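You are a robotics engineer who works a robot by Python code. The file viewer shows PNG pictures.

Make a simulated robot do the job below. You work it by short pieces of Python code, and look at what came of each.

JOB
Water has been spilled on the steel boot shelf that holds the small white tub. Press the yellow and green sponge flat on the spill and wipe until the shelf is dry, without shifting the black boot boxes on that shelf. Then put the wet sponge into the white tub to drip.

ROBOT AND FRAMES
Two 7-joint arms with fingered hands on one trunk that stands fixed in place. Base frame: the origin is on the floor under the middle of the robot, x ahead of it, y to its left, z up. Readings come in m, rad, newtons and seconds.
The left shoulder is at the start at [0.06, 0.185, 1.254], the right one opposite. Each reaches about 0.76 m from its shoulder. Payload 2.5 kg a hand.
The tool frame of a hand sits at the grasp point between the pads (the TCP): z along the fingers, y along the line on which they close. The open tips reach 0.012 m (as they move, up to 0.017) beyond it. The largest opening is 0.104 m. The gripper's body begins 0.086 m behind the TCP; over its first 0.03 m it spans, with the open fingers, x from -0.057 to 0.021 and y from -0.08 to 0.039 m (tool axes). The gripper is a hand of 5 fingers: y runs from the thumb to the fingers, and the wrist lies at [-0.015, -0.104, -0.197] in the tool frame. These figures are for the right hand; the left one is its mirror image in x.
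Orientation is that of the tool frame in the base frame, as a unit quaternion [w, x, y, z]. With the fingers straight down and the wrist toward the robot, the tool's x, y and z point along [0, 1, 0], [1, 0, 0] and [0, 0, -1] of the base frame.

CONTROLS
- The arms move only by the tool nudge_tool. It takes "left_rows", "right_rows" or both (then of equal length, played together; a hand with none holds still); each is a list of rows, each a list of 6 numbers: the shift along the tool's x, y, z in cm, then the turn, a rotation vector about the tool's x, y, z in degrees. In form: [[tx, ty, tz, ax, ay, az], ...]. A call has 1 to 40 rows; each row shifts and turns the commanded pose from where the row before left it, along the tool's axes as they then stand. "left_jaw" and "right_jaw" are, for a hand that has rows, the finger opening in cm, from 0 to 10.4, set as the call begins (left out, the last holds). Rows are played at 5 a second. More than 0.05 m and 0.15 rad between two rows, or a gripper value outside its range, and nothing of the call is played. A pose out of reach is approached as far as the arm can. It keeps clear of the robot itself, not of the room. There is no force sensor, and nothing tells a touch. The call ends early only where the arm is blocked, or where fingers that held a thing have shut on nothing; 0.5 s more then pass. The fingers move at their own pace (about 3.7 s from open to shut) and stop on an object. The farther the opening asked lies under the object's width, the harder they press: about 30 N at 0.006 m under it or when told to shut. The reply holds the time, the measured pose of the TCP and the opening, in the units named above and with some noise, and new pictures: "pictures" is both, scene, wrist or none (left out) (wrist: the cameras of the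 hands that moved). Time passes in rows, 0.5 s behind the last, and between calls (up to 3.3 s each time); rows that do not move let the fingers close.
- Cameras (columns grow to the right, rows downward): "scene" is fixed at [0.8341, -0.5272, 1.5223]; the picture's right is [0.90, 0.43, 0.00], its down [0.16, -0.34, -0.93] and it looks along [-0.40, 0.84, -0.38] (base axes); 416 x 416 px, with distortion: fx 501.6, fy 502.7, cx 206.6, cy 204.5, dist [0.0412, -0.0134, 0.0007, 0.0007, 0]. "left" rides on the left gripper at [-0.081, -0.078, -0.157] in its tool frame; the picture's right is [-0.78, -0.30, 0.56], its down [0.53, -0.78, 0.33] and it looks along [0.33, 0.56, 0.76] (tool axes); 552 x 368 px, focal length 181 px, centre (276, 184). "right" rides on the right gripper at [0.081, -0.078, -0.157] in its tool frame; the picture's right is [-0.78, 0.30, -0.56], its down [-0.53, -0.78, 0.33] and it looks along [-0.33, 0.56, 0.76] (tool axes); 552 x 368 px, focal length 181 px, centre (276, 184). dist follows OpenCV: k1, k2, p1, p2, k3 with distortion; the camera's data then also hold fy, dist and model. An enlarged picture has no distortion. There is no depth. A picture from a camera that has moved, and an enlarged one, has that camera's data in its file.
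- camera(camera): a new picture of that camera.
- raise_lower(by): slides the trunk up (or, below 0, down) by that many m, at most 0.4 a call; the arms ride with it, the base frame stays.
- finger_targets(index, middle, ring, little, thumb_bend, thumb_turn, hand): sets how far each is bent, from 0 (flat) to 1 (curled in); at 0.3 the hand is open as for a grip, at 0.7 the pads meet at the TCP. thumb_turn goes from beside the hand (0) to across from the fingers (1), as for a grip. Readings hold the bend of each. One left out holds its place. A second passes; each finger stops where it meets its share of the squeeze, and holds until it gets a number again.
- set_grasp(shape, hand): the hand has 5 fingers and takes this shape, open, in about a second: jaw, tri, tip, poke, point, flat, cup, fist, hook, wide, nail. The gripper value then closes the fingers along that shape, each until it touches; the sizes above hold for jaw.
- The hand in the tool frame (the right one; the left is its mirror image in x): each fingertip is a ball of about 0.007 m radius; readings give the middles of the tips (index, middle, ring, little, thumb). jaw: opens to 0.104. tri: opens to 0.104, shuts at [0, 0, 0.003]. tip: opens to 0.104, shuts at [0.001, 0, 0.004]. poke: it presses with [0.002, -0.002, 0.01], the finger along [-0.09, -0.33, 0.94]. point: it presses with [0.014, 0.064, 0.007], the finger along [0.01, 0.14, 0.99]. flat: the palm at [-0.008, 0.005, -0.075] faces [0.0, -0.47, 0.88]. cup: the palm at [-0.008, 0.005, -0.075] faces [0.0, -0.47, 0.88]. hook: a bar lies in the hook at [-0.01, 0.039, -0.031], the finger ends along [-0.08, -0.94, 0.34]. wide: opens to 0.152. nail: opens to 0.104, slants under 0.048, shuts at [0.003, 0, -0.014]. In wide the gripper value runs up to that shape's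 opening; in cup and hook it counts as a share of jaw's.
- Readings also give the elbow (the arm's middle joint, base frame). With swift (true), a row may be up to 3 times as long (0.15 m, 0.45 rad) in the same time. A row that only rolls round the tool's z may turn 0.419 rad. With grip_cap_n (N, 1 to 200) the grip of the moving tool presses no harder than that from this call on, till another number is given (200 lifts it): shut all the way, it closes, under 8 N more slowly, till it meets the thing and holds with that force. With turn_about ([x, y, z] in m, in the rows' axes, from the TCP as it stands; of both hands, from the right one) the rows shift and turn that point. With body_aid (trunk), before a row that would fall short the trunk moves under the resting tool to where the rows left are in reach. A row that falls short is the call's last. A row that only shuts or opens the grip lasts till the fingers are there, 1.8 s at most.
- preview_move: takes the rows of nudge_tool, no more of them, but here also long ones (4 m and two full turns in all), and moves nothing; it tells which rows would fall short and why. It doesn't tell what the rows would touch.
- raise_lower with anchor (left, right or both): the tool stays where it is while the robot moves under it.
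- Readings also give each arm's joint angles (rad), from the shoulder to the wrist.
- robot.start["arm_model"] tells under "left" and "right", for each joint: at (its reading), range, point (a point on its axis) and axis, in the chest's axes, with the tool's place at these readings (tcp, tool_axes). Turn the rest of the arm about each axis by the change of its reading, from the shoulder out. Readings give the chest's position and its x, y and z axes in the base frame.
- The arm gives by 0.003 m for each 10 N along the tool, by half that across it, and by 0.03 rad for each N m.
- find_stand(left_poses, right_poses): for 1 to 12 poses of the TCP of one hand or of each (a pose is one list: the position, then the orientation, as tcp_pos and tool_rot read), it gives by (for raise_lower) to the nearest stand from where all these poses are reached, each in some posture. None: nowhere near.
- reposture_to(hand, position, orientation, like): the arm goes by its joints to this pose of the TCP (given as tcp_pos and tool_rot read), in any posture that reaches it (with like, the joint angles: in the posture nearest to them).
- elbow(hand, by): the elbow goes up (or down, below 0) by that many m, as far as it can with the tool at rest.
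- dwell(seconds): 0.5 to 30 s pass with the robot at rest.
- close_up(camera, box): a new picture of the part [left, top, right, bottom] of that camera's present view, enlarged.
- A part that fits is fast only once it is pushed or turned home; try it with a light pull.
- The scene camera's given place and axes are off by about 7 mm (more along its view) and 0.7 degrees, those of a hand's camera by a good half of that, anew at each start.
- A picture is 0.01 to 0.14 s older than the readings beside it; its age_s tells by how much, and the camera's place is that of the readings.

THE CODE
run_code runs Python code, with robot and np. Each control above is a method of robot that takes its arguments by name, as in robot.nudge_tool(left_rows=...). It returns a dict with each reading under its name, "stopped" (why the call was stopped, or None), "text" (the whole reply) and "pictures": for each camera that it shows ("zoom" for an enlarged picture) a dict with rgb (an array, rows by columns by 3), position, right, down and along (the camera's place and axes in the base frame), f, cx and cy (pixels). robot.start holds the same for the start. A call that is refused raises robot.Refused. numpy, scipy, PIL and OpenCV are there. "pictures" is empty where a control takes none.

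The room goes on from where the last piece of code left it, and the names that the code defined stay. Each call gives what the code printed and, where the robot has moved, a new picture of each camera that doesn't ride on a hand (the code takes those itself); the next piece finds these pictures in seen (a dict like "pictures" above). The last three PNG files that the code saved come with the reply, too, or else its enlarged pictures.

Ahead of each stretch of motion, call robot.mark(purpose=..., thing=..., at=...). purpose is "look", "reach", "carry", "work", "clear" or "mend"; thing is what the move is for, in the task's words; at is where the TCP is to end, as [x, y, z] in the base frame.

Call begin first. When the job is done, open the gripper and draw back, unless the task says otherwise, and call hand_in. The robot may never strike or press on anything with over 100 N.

Request:
begin()

```text
The code runs in /workdir/runs/start0.
time: 0.0
left_tcp_pos: [0.5613, 0.1861, 1.2529]
left_tool_rot: [0.0, 0.707, 0.707, 0.0]
left_width: 0.1038
left_shape: jaw
left_bend: [0.3, 0.3, 0.3, 0.3, 0.3, 0.97]
left_fingertips: [[-0.0062, 0.0577, 0.0027], [0.011, 0.0584, 0.0041], [0.028, 0.0603, 0.0002], [0.0431, 0.0574, -0.0189], [0.0002, -0.0591, 0.0017]]
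left_joint angles: [1.443, 0.332, -0.408, 1.319, 0.562, -1.965, 0.311]
left_elbow: [0.3173, 0.2653, 1.2389]
right_tcp_pos: [0.4576, -0.0136, 1.3717]
right_tool_rot: [-0.001, 0.707, 0.707, 0.0]
right_width: 0.1035
right_shape: jaw
right_bend: [0.3, 0.3, 0.3, 0.3, 0.3, 0.97]
right_fingertips: [[0.0056, 0.0578, 0.0028], [-0.0109, 0.0585, 0.0042], [-0.0275, 0.0592, -0.0005], [-0.043, 0.0575, -0.0193], [0.0001, -0.0587, 0.0015]]
right_joint angles: [2.224, 0.225, -1.288, 1.22, -1.663, 1.84, -2.157]
right_elbow: [0.2695, -0.2249, 1.4202]
trunk travel left (down, up): [-0.649, 0.291]
chest position: [0.0009, 0.0009, 1.2536]
chest axes: [[1.0, 0.0, 0.0], [0.0, 1.0, 0.0], [0.0, 0.0, 1.0]]
at 0 s; pictures: scene
```

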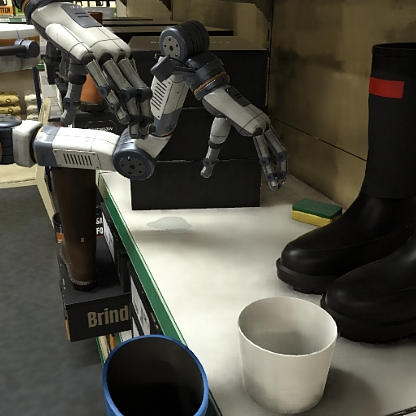

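```python
from PIL import Image
import json
print({k:v for k,v in robot.start.items() if k not in('pictures','text')})
def save(p,name,scale=1):
    im=Image.fromarray(p['rgb'])
    if scale!=1: im=im.resize((int(im.width*scale),int(im.height*scale)),Image.LANCZOS)
    im.save(name)
def meta(p): return {k:(np.round(v,4).tolist() if k!='model' and not isinstance(v,str) else v) for k,v in p.items() if k!='rgb'}
P0={}
for c in ['scene','left','right']:
    r=robot.camera(camera=c)
    p=r['pictures'][c]; P0[c]=p
    print(c,meta(p))
    save(p,c+'0.png',2)
```

```text
{'stopped': None, 'time': 0.0, 'left_tcp_pos': [0.5613, 0.1861, 1.2529], 'left_tool_rot': [0.0, 0.707, 0.707, 0.0], 'left_width': 0.1038, 'left_shape': 'jaw', 'left_bend': [0.3, 0.3, 0.3, 0.3, 0.3, 0.97], 'left_fingertips': [[-0.0062, 0.0577, 0.0027], [0.011, 0.0584, 0.0041], [0.028, 0.0603, 0.0002], [0.0431, 0.0574, -0.0189], [0.0002, -0.0591, 0.0017]], 'left_joint angles': [1.443, 0.332, -0.408, 1.319, 0.562, -1.965, 0.311], 'left_elbow': [0.3173, 0.2653, 1.2389], 'right_tcp_pos': [0.4576, -0.0136, 1.3717], 'right_tool_rot': [-0.001, 0.707, 0.707, 0.0], 'right_width': 0.1035, 'right_shape': 'jaw', 'right_bend': [0.3, 0.3, 0.3, 0.3, 0.3, 0.97], 'right_fingertips': [[0.0056, 0.0578, 0.0028], [-0.0109, 0.0585, 0.0042], [-0.0275, 0.0592, -0.0005], [-0.043, 0.0575, -0.0193], [0.0001, -0.0587, 0.0015]], 'right_joint angles': [2.224, 0.225, -1.288, 1.22, -1.663, 1.84, -2.157], 'right_elbow': [0.2695, -0.2249, 1.4202], 'trunk travel left (down, up)': [-0.649, 0.291], 'chest position': [0.0009, 0.0009, 1.2536], 'chest axes': [[1.0, 0.0, 0.0], [0.0, 1.0, 0.0], [0.0, 0.0, 1.0]], 'arm_model': {'left': {'at': [1.44321, 0.33091, -0.40771, 1.31929, 0.56217, -1.96594, 0.31067], 'range': [[-1.15192, 2.96706], [-0.40143, 2.56563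], [-2.56563, 2.56563], [0.03491, 2.51327], [-2.86234, 2.86234], [-2.00713, 2.00713], [-3.00197, 3.00197]], 'point': [[0.06, 0.1262, 0.0], [0.06, 0.185, 0.0], [0.136, 0.2113, -0.0097], [0.3182, 0.2652, -0.0146], [0.3742, 0.2499, 0.0482], [0.4574, 0.2, 0.196], [0.4905, 0.2, 0.1521]], 'axis': [[0.0, -1.0, 0.0], [0.1272, 0.0, 0.9919], [-0.9381, -0.3249, 0.1203], [0.2455, -0.8682, -0.4312], [-0.4702, 0.2823, -0.8362], [-0.2442, -0.9521, -0.1841], [-0.6017, -0.0001, 0.7987]], 'slides': [False, False, False, False, False, False, False], 'tcp': [0.5618, 0.185, -0.0012], 'tool_axes': [[0.0, 1.0, 0.0001], [1.0, 0.0, -0.0002], [-0.0002, 0.0001, -1.0]]}, 'right': {'at': [2.22425, 0.22497, -1.28858, 1.21999, -1.66365, 1.83975, -2.15723], 'range': [[-1.15192, 2.96706], [-0.40143, 2.56563], [-2.56563, 2.56563], [0.03491, 2.51327], [-2.86234, 2.86234], [-2.00713, 2.00713], [-3.00197, 3.00197]], 'point': [[0.06, -0.1262, 0.0], [0.06, -0.185, 0.0], [0.1227, -0.2031, 0.048], [0.269, -0.2265, 0.167], [0.3057, -0.1703, 0.2201], [0.3529, -0.0284, 0.3145], [0.386, -0.0285, 0.2705]], 'axis': [[0.0, -1.0, 0.0], [0.6079, 0.0, -0.794], [0.774, -0.223, 0.5926], [-0.6331, -0.2715, 0.7249], [0.2667, 0.8026, 0.5336], [-0.6648, 0.5541, -0.501], [0.6017, -0.0002, -0.7987]], 'slides': [False, False, False, False, False, False, False], 'tcp': [0.4573, -0.0135, 0.1172], 'tool_axes': [[0.0007, 1.0, 0.0003], [1.0, -0.0007, -0.0001], [-0.0001, 0.0003, -1.0]]}}}
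scene {'position': [0.8341, -0.5272, 1.5223], 'right': [0.9034, 0.4288, 0.0], 'down': [0.1627, -0.3429, -0.9252], 'along': [-0.3967, 0.8358, -0.3796], 'f': 501.6, 'cx': 206.6, 'cy': 204.5, 'fy': 502.7, 'dist': [0.0412, -0.0134, 0.0007, 0.0007, 0.0], 'model': 'radial', 'age_s': 0.049}
left {'position': [0.4838, 0.1041, 1.4094], 'right': [-0.2959, -0.777, -0.5556], 'down': [-0.7762, 0.5347, -0.3344], 'along': [0.5569, 0.3324, -0.7612], 'f': 181.2, 'cx': 276.0, 'cy': 184.0, 'age_s': 0.051}
right {'position': [0.3802, 0.0683, 1.5286], 'right': [0.2961, -0.7763, 0.5564], 'down': [-0.7775, -0.5343, -0.3316], 'along': [0.5547, -0.3344, -0.7618], 'f': 181.2, 'cx': 276.0, 'cy': 184.0, 'age_s': 0.037}
at 0 s; pictures: scene0.png, left0.png, right0.png
```

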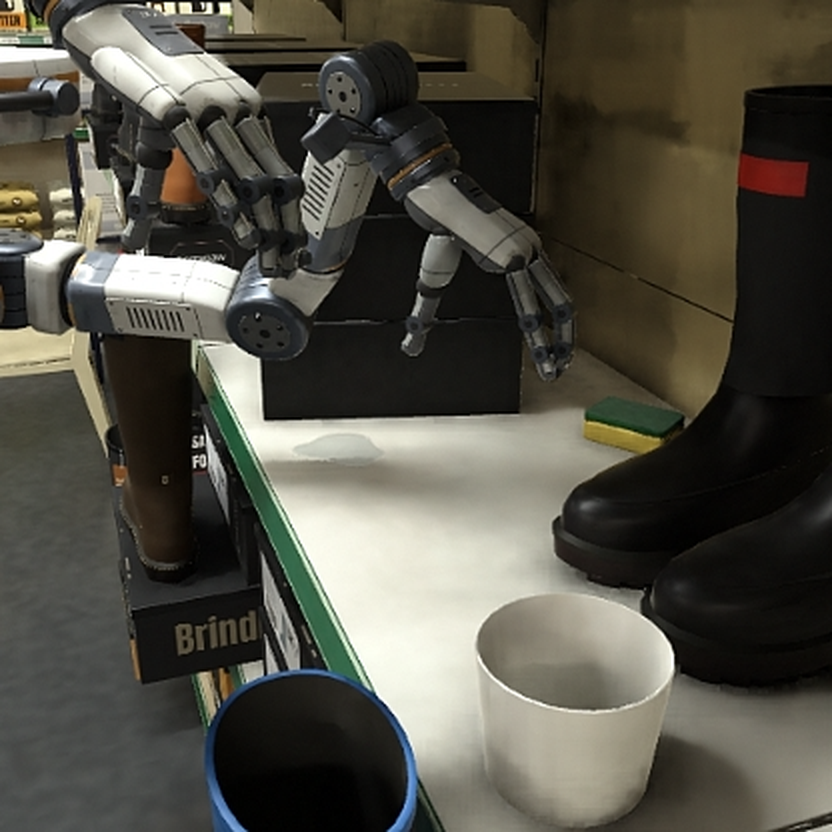

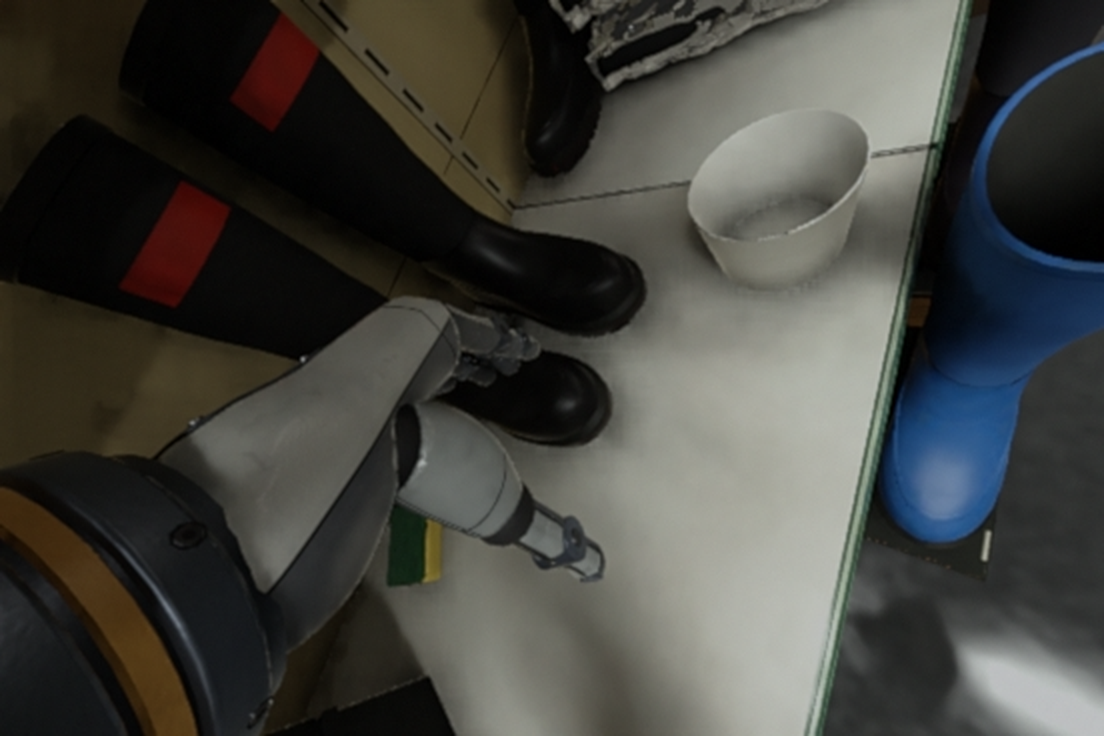

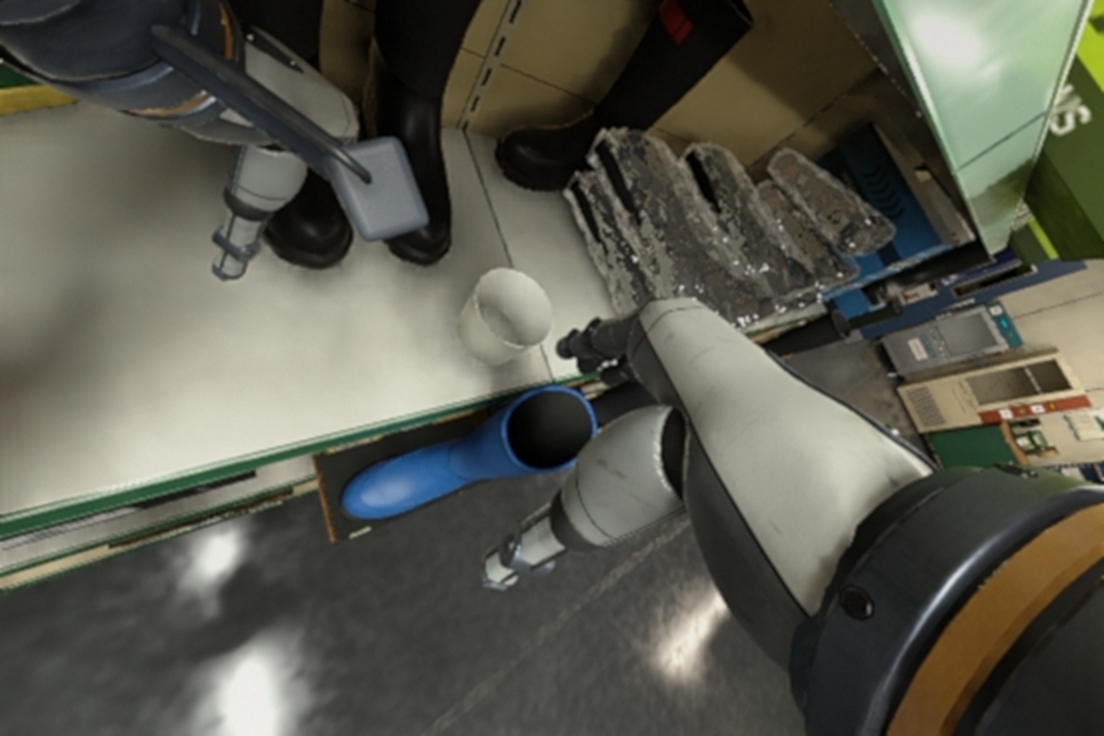

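```python
Z={}
def zoom(cam,box,name):
    r=robot.close_up(camera=cam,box=box)
    p=r['pictures']['zoom']; Z[name]=p
    save(p,name+'.png'); print(name,p['rgb'].shape,meta(p)); return p
zoom('scene',[280,180,350,250],'z_sp')
zoom('scene',[110,180,210,280],'z_spill')
zoom('left',[175,235,245,305],'z_spl')
```

```text
z_sp (416, 416, 3) {'position': [0.8341, -0.5272, 1.5223], 'right': [0.9034, 0.4288, 0.0], 'down': [0.1627, -0.3429, -0.9252], 'along': [-0.3967, 0.8358, -0.3796], 'f': 2991.0, 'cx': -436.3, 'cy': 145.7, 'age_s': 0.049}
z_spill (416, 416, 3) {'position': [0.8341, -0.5272, 1.5223], 'right': [0.9034, 0.4288, 0.0], 'down': [0.1627, -0.3429, -0.9252], 'along': [-0.3967, 0.8358, -0.3796], 'f': 2089.3, 'cx': 401.7, 'cy': 102.1, 'age_s': 0.049}
z_spl (368, 552, 3) {'position': [0.4838, 0.1041, 1.4094], 'right': [-0.2959, -0.777, -0.5556], 'down': [-0.7762, 0.5347, -0.3344], 'along': [0.5569, 0.3324, -0.7612], 'f': 952.5, 'cx': 623.0, 'cy': -268.1, 'age_s': 0.051}
at 0 s; pictures: z_sp.png, z_spill.png, z_spl.png
```

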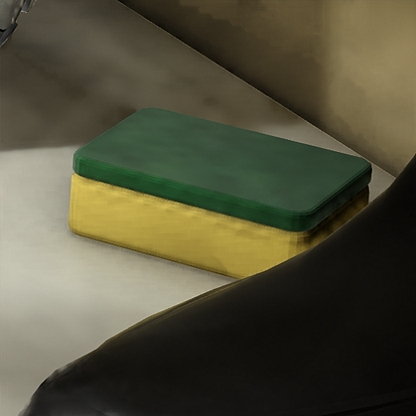

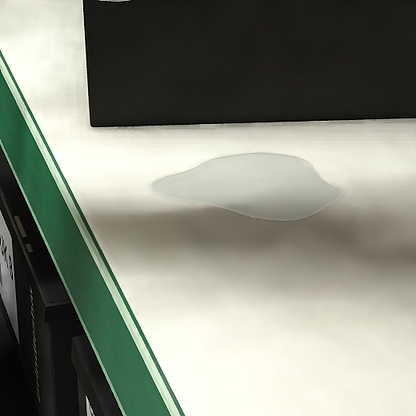

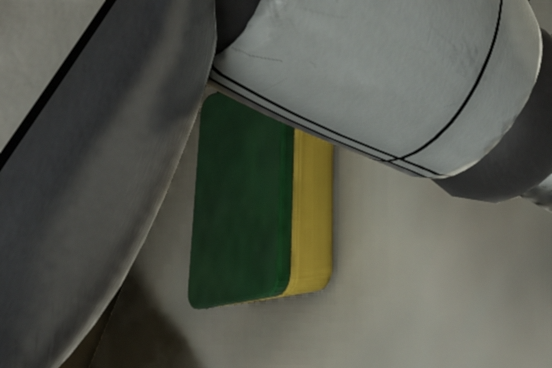

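```python
import cv2
def ray(p,u,v):
    f=p['f']; fy=p.get('fy',f)
    if 'dist' in p and p['dist'] is not None:
        K=np.array([[f,0,p['cx']],[0,fy,p['cy']],[0,0,1.]])
        x,y=cv2.undistortPoints(np.array([[[u,v]]],float),K,np.array(p['dist'],float))[0,0]
    else: x,y=(u-p['cx'])/f,(v-p['cy'])/fy
    d=np.array(p['right'])*x+np.array(p['down'])*y+np.array(p['along'])
    return np.array(p['position'],float),d/np.linalg.norm(d)
def tri(*rs):
    A=np.zeros((3,3));b=np.zeros(3)
    for o,d in rs:
        M=np.eye(3)-np.outer(d,d);A+=M;b+=M@o
    x=np.linalg.solve(A,b)
    return x,[round(float(np.linalg.norm(np.cross(x-o,d))),4) for o,d in rs]
def onz(p,u,v,z):
    o,d=ray(p,u,v); return o+d*(z-o[2])/d[2]
def proj(p,X):
    X=np.atleast_2d(X)-np.array(p['position'])
    c=np.stack([X@np.array(p['right']),X@np.array(p['down']),X@np.array(p['along'])],1)
    f=p['f']; fy=p.get('fy',f)
    K=np.array([[f,0,p['cx']],[0,fy,p['cy']],[0,0,1.]])
    return cv2.projectPoints(c,np.zeros(3),np.zeros(3),K,np.array(p.get('dist',[0]*5),float))[0][:,0]
np.set_printoptions(precision=4,suppress=True)
for a,b in [((73,155),(290,290)),((145,107),(189,306)),((372,164),(204,94)),((71,230),(329,286))]:
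    print(tri(ray(Z['z_sp'],*a),ray(Z['z_spl'],*b)))
zoom('scene',[225,285,350,416],'z_tub')
zoom('left',[335,45,445,155],'z_tubl')
zoom('right',[215,120,290,195],'z_tubr')
```

```text
(array([0.5668, 0.4752, 1.1003]), [0.0004, 0.0004])
(array([0.5787, 0.5372, 1.1015]), [0.0031, 0.0031])
(array([0.6686, 0.5198, 1.1007]), [0.0033, 0.0033])
(array([0.5672, 0.485 , 1.068 ]), [0.0029, 0.0029])
z_tub (416, 416, 3) {'position': [0.8341, -0.5272, 1.5223], 'right': [0.9034, 0.4288, 0.0], 'down': [0.1627, -0.3429, -0.9252], 'along': [-0.3967, 0.8358, -0.3796], 'f': 1610.4, 'cx': -50.3, 'cy': -256.6, 'age_s': 0.049}
z_tubl (368, 552, 3) {'position': [0.4838, 0.1041, 1.4094], 'right': [-0.2959, -0.777, -0.5556], 'down': [-0.7762, 0.5347, -0.3344], 'along': [0.5569, 0.3324, -0.7612], 'f': 606.1, 'cx': -105.4, 'cy': 465.0, 'age_s': 0.051}
z_tubr (368, 552, 3) {'position': [0.3802, 0.0683, 1.5286], 'right': [0.2961, -0.7763, 0.5564], 'down': [-0.7775, -0.5343, -0.3316], 'along': [0.5547, -0.3344, -0.7618], 'f': 889.0, 'cx': 391.3, 'cy': 314.0, 'age_s': 0.037}
at 0 s; pictures: z_tub.png, z_tubl.png, z_tubr.png
```

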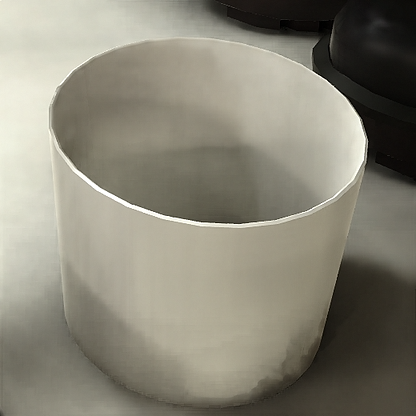

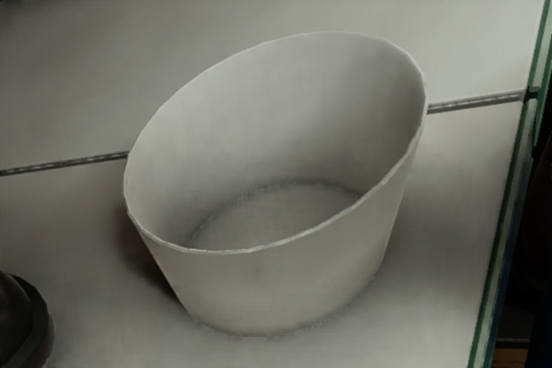

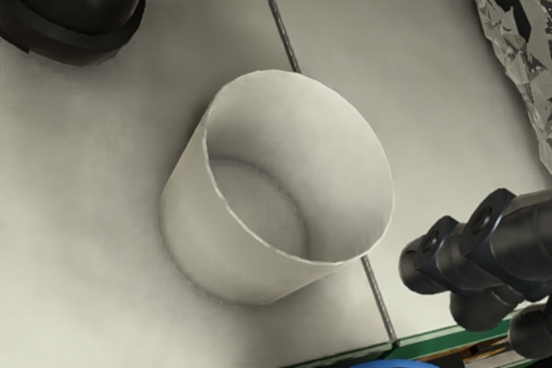

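```python
from scipy.optimize import least_squares
rim={'z_tub':[(49,115),(60,85),(100,53),(180,37),(260,48),(330,82),(368,140),(355,185),(300,216),(230,226),(160,218),(100,193),(62,157)],
'z_tubl':[(123,188),(140,133),(200,75),(270,42),(330,31),(390,43),(425,85),(421,135),(385,182),(330,220),(260,251),(200,254),(150,237)],
'z_tubr':[(203,130),(215,95),(265,69),(320,82),(370,128),(395,195),(380,243),(330,265),(280,253),(235,217),(208,170)]}
def res(x,keys):
    out=[]
    for k in keys:
        for u,v in rim[k]:
            P=onz(Z[k],u,v,x[2]); out.append(np.hypot(*(P[:2]-x[:2]))-x[3])
    return np.array(out)
for keys in [list(rim),['z_tub','z_tubl'],['z_tub','z_tubr'],['z_tubl','z_tubr']]:
    s=least_squares(res,[0.7,0,1.15,0.07],args=(keys,)); print(keys,s.x,np.abs(s.fun).max())
# seam/edge crossing
print(tri(ray(Z['z_tubl'],523,95),ray(Z['z_tubr'],394,342)))
print(tri(ray(P0['left'],513/2,208/2),ray(P0['right'],464/2,130/2)))
def topdown(p,z,x0=0.1,x1=1.1,y0=-0.3,y1=0.8,s=800):
    # image: up = +x, left = +y
    H=int((x1-x0)*s);W=int((y1-y0)*s)
    yy,xx=np.meshgrid(y1-np.arange(W)/s,x1-np.arange(H)/s)
    X=np.stack([xx.ravel(),yy.ravel(),np.full(xx.size,z)],1)
    c=X-np.array(p['position']); dep=c@np.array(p['along'])
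    uv=proj(p,X).astype(np.float32); uv[dep<0.02]=-100
    im=cv2.remap(p['rgb'],uv[:,0].reshape(H,W),uv[:,1].reshape(H,W),cv2.INTER_LINEAR).copy()
    for x in np.arange(np.ceil(x0*10)/10,x1,0.1):
        r=int((x1-x)*s); cv2.line(im,(0,r),(W,r),(255,0,0),1); cv2.putText(im,'%.1f'%x,(2,r-2),0,0.45,(255,255,0),1)
    for y in np.arange(np.ceil(y0*10)/10,y1,0.1):
        cc=int((y1-y)*s); cv2.line(im,(cc,0),(cc,H),(255,0,0),1); cv2.putText(im,'%.1f'%y,(cc+2,12),0,0.45,(255,255,0),1)
    return im
for c in P0: Image.fromarray(topdown(P0[c],1.07)).save('td_'+c+'.png')
```

```text
['z_tub', 'z_tubl', 'z_tubr'] [ 0.7046 -0.0154  1.152   0.0602] 0.004054339688859897
['z_tub', 'z_tubl'] [ 0.7044 -0.0153  1.1518  0.0603] 0.004424701815253888
['z_tub', 'z_tubr'] [ 0.7031 -0.017   1.1525  0.0605] 0.0028300150786612563
['z_tubl', 'z_tubr'] [ 0.7152 -0.0176  1.142   0.0621] 0.002064770015361754
(array([ 0.7198, -0.1574,  1.0379]), [0.0012, 0.0012])
(array([1.033 , 0.2066, 1.0826]), [0.0036, 0.0036])
at 0 s; pictures: td_scene.png, td_left.png, td_right.png
```

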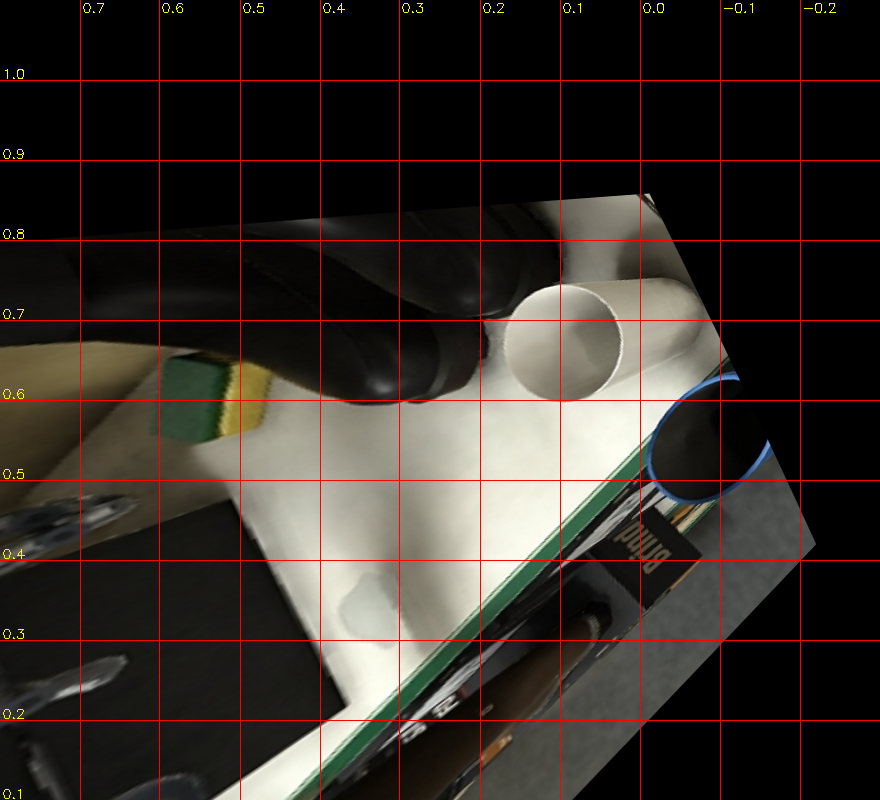

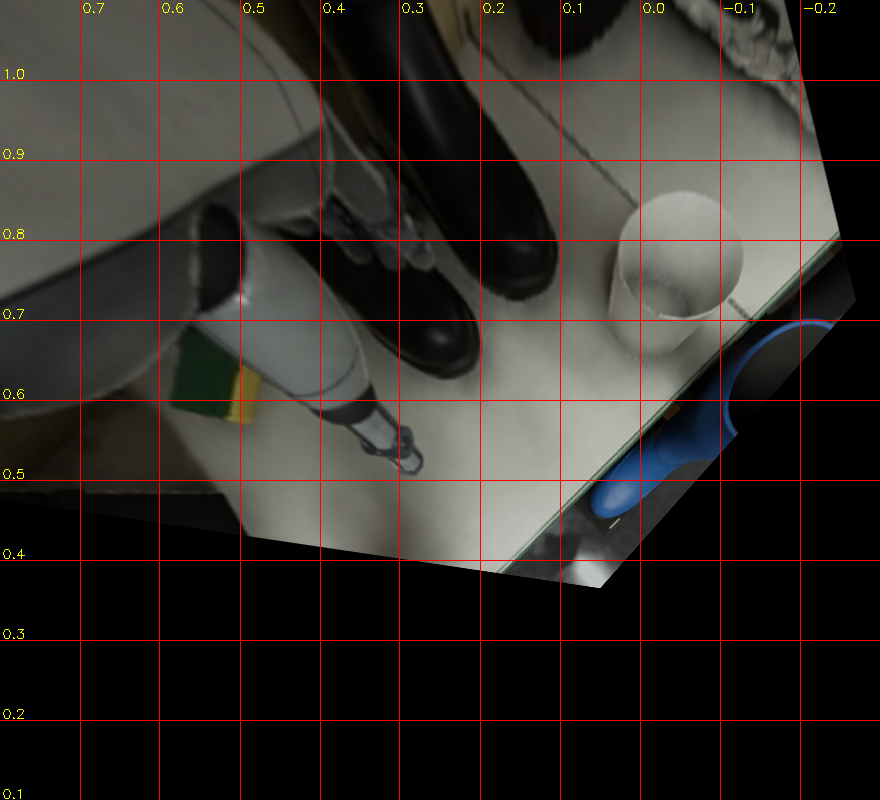

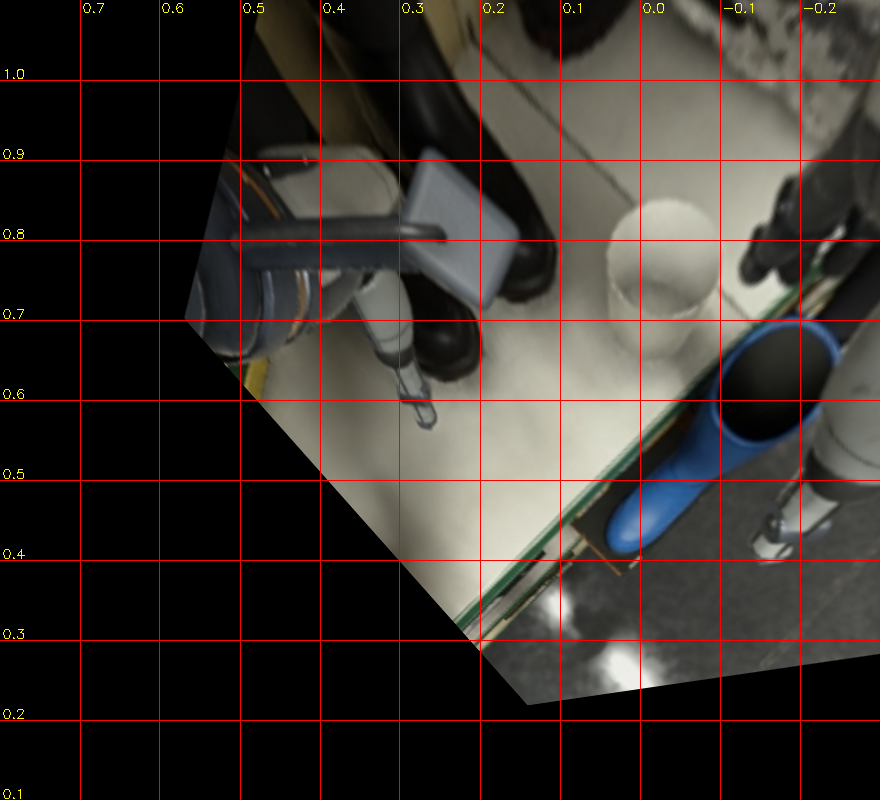

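```python
zoom('scene',[110,0,300,190],'z_top')
zoom('scene',[190,100,300,210],'z_lh')
zoom('scene',[50,50,160,160],'z_rh')
for n in ['z_top','z_lh','z_rh']: save(Z[n],n+'.png',2)
```

```text
z_top (416, 416, 3) {'position': [0.8341, -0.5272, 1.5223], 'right': [0.9034, 0.4288, 0.0], 'down': [0.1627, -0.3429, -0.9252], 'along': [-0.3967, 0.8358, -0.3796], 'f': 1099.9, 'cx': 211.4, 'cy': 446.2, 'age_s': 0.049}
z_lh (416, 416, 3) {'position': [0.8341, -0.5272, 1.5223], 'right': [0.9034, 0.4288, 0.0], 'down': [0.1627, -0.3429, -0.9252], 'along': [-0.3967, 0.8358, -0.3796], 'f': 1899.9, 'cx': 62.8, 'cy': 394.8, 'age_s': 0.049}
z_rh (416, 416, 3) {'position': [0.8341, -0.5272, 1.5223], 'right': [0.9034, 0.4288, 0.0], 'down': [0.1627, -0.3429, -0.9252], 'along': [-0.3967, 0.8358, -0.3796], 'f': 1902.7, 'cx': 592.1, 'cy': 583.3, 'age_s': 0.049}
at 0 s; pictures: z_top.png, z_lh.png, z_rh.png
```

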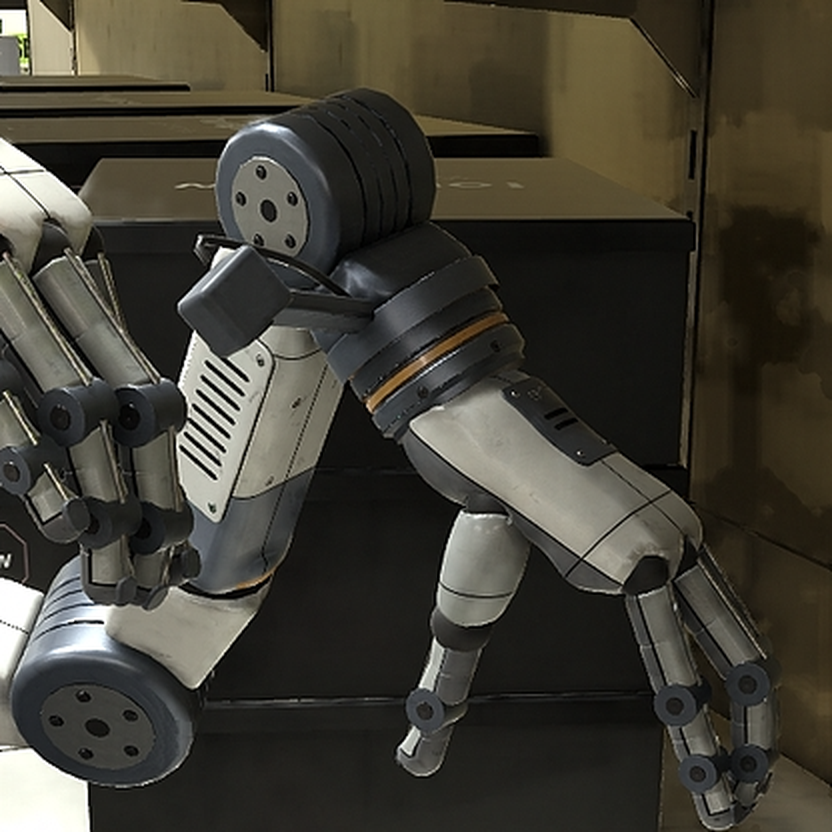

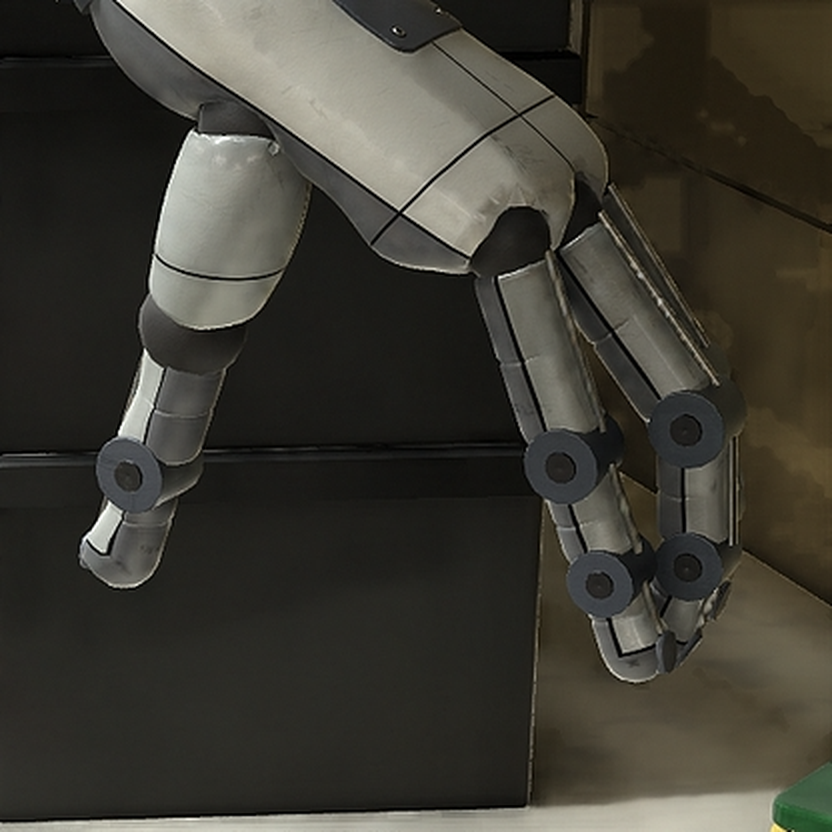

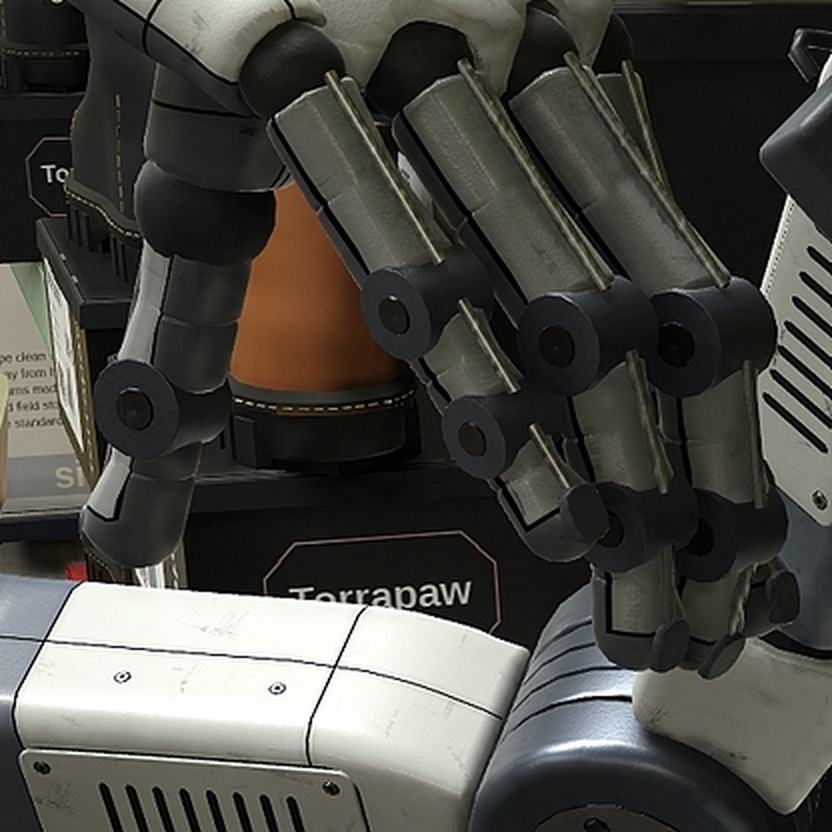

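```python
from scipy.spatial.transform import Rotation as Rot
def Rq(q): return Rot.from_quat([q[1],q[2],q[3],q[0]]).as_matrix()
def qR(R): q=Rot.from_matrix(R).as_quat(); return [float(q[3]),float(q[0]),float(q[1]),float(q[2])]
S=robot.start
def tips(S,h): return np.array(S[h+'_tcp_pos'])+np.array(S[h+'_fingertips'])@Rq(S[h+'_tool_rot']).T
print(proj(Z['z_lh'],tips(S,'left'))*2)
print(proj(Z['z_rh'],tips(S,'right'))*2)
print('left cam',proj(P0['left'],tips(S,'left'))*2)
print('right cam',proj(P0['right'],tips(S,'right'))*2,proj(P0['right'],tips(S,'left'))*2)
AM=S['arm_model']
def fk(q,h='left',chest=np.array([0.0,0.0,1.254])):
    m=AM[h]; pts=np.array(m['point'],float); ax=np.array(m['axis'],float); tcp=np.array(m['tcp'],float); R=np.array(m['tool_axes'],float).T
    for i in range(7):
        r=Rot.from_rotvec(ax[i]/np.linalg.norm(ax[i])*(q[i]-m['at'][i])).as_matrix(); o=pts[i].copy()
        pts[i+1:]=(pts[i+1:]-o)@r.T+o; ax[i+1:]=ax[i+1:]@r.T; tcp=r@(tcp-o)+o; R=r@R
    return tcp+chest,R,pts+chest,ax
print(fk(S['left_joint angles']))
r=robot.preview_move(left_rows=[[5,0,0,0,0,0]])
print(r)
```

```text
[[656.2914 664.269 ]
 [684.8268 645.1028]
 [718.9675 604.2254]
 [732.2302 496.6802]
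 [153.5427 570.838 ]]
[[782.6314 625.9414]
 [733.1325 658.4346]
 [679.0633 654.273 ]
 [607.2591 554.4759]
 [186.931  553.3667]]
left cam [[534.9146 349.7297]
 [515.1899 364.7475]
 [490.9481 374.6332]
 [452.716  381.411 ]
 [594.623  557.4033]]
right cam [[568.8983 349.4596]
 [587.7062 363.8506]
 [611.9099 374.4919]
 [650.6237 380.2975]
 [508.3939 554.921 ]] [[350.4948 187.5511]
 [330.9791 173.9018]
 [312.4489 154.3601]
 [291.3324 121.7725]
 [234.5532 268.2738]]
(array([0.562 , 0.1855, 1.2527]), array([[-0.0014,  1.    ,  0.0002],
       [ 1.    ,  0.0014,  0.0001],
       [ 0.0001,  0.0002, -1.    ]]), array([[0.06  , 0.1262, 1.254 ],
       [0.06  , 0.185 , 1.254 ],
       [0.136 , 0.2114, 1.2443],
       [0.3181, 0.2655, 1.2394],
       [0.3742, 0.2502, 1.3021],
       [0.4575, 0.2004, 1.4499],
       [0.4906, 0.2004, 1.406 ]]), array([[ 0.    , -1.    ,  0.    ],
       [ 0.1274,  0.    ,  0.9919],
       [-0.9377, -0.3259,  0.1205],
       [ 0.2463, -0.8678, -0.4316],
       [-0.471 ,  0.282 , -0.8358],
       [-0.243 , -0.9523, -0.1844],
       [-0.602 , -0.0009,  0.7985]]))
{'stopped': None, 'text': 'every row is in reach\nleft fingertips at the last pose, as now bent (base frame): [[0.62, 0.229, 1.25], [0.621, 0.246, 1.249], [0.622, 0.263, 1.253], [0.619, 0.278, 1.272], [0.503, 0.235, 1.251]]', 'every row is in reach': '', 'left fingertips at the last pose, as now bent (base frame)': [[0.62, 0.229, 1.25], [0.621, 0.246, 1.249], [0.622, 0.263, 1.253], [0.619, 0.278, 1.272], [0.503, 0.235, 1.251]], 'pictures': {}}
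at 0 s; pictures: scene
```

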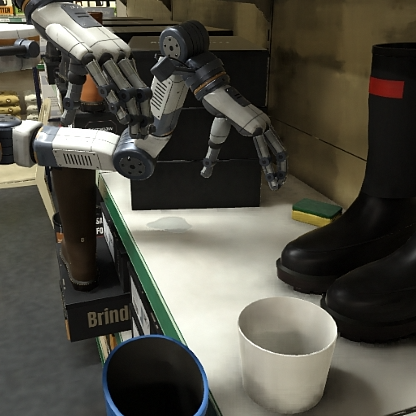

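```python
zoom('left',[220,150,330,300],'z_lf')
zoom('right',[220,150,330,300],'z_rf')
zoom('right',[80,80,240,160],'z_rl')
zoom('left',[150,280,260,368],'z_lbox')
def mark(p,X,name,sc=2):
    im=cv2.resize(p['rgb'],None,fx=sc,fy=sc,interpolation=cv2.INTER_CUBIC)
    for u,v in proj(p,X): cv2.drawMarker(im,(int((u+.5)*sc-.5),int((v+.5)*sc-.5)),(255,0,0),cv2.MARKER_CROSS,10,1)
    Image.fromarray(im).save(name)
mark(Z['z_lf'],tips(S,'left'),'a.png');mark(Z['z_rf'],tips(S,'right'),'b.png');mark(Z['z_rl'],tips(S,'left'),'c.png')
```

```text
z_lf (368, 552, 3) {'position': [0.4838, 0.1041, 1.4094], 'right': [-0.2959, -0.777, -0.5556], 'down': [-0.7762, 0.5347, -0.3344], 'along': [0.5569, 0.3324, -0.7612], 'f': 444.5, 'cx': 278.5, 'cy': 83.4, 'age_s': 0.051}
z_rf (368, 552, 3) {'position': [0.3802, 0.0683, 1.5286], 'right': [0.2961, -0.7763, 0.5564], 'down': [-0.7775, -0.5343, -0.3316], 'along': [0.5547, -0.3344, -0.7618], 'f': 444.5, 'cx': 278.5, 'cy': 83.4, 'age_s': 0.037}
z_rl (368, 552, 3) {'position': [0.3802, 0.0683, 1.5286], 'right': [0.2961, -0.7763, 0.5564], 'down': [-0.7775, -0.5343, -0.3316], 'along': [0.5547, -0.3344, -0.7618], 'f': 625.1, 'cx': 676.2, 'cy': 404.8, 'age_s': 0.037}
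z_lbox (368, 552, 3) {'position': [0.4838, 0.1041, 1.4094], 'right': [-0.2959, -0.777, -0.5556], 'down': [-0.7762, 0.5347, -0.3344], 'along': [0.5569, 0.3324, -0.7612], 'f': 757.7, 'cx': 572.9, 'cy': -401.5, 'age_s': 0.051}
at 0 s; pictures: a.png, b.png, c.png
```

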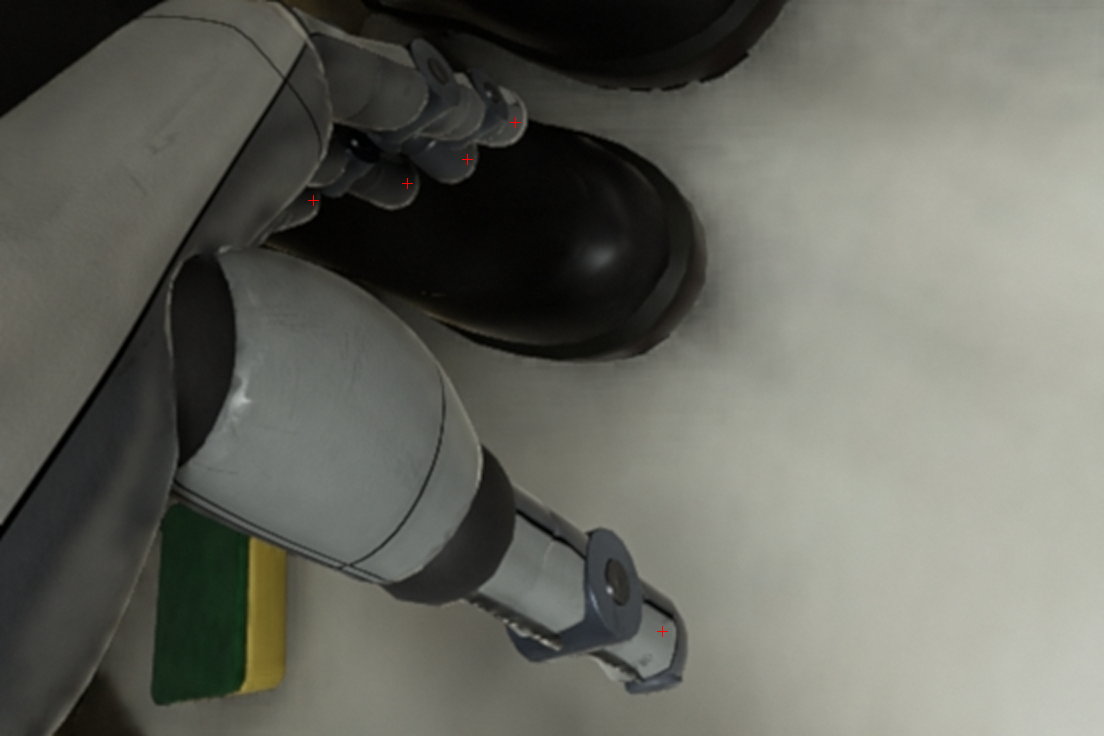

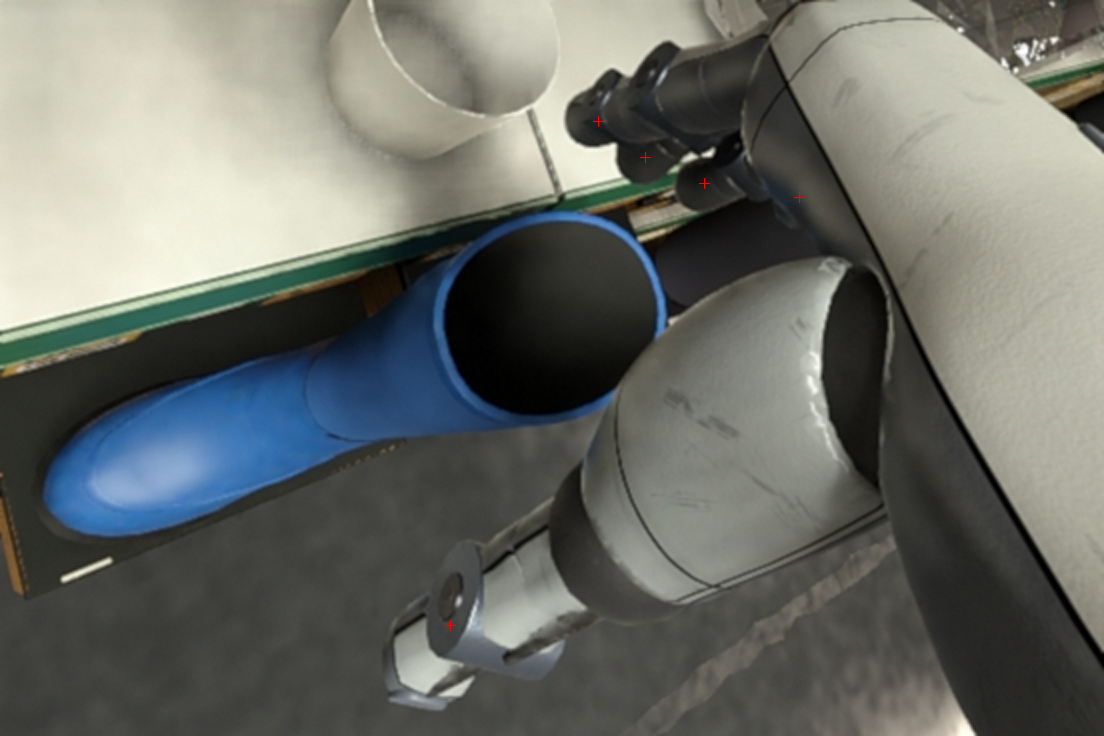

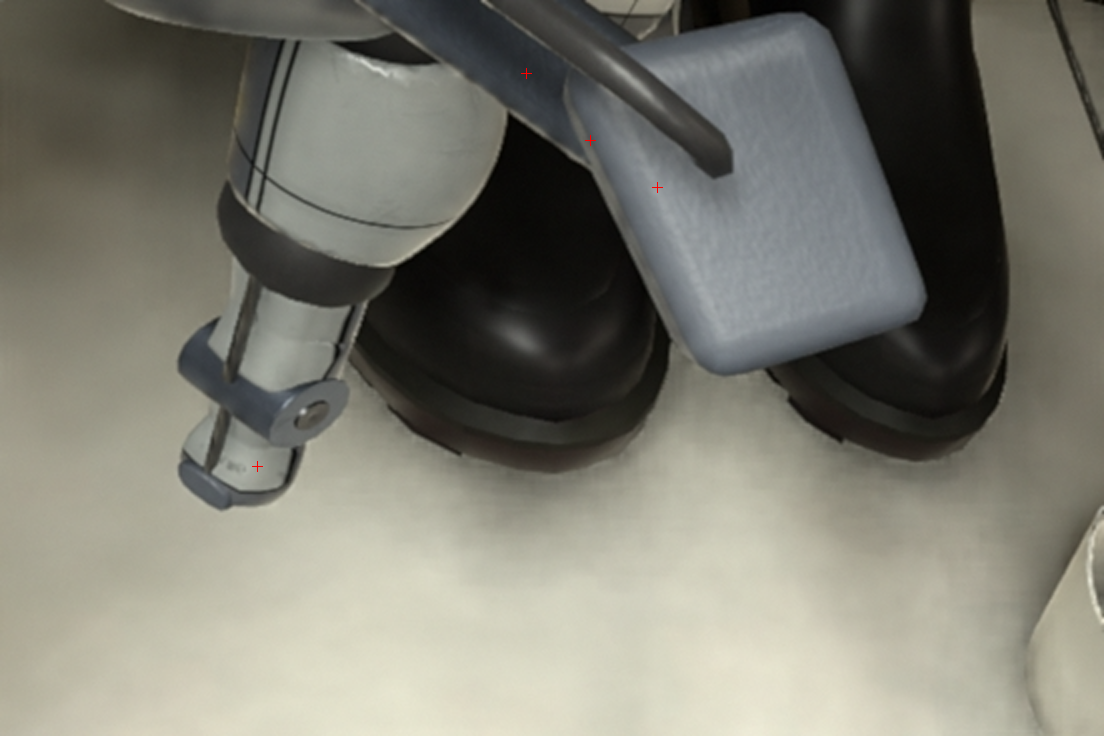

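```python
def bright(p,name,sc=2,g=0.55):
    im=cv2.resize(p['rgb'],None,fx=sc,fy=sc,interpolation=cv2.INTER_CUBIC)
    Image.fromarray((255*(im/255.)**g).astype(np.uint8)).save(name)
zoom('scene',[90,20,300,230],'z_box')
bright(Z['z_lbox'],'a.png');bright(Z['z_box'],'b.png');bright(P0['left'],'c.png')
```

```text
z_box (416, 416, 3) {'position': [0.8341, -0.5272, 1.5223], 'right': [0.9034, 0.4288, 0.0], 'down': [0.1627, -0.3429, -0.9252], 'along': [-0.3967, 0.8358, -0.3796], 'f': 995.4, 'cx': 230.9, 'cy': 364.6, 'age_s': 0.049}
at 0 s; pictures: a.png, b.png, c.png
```

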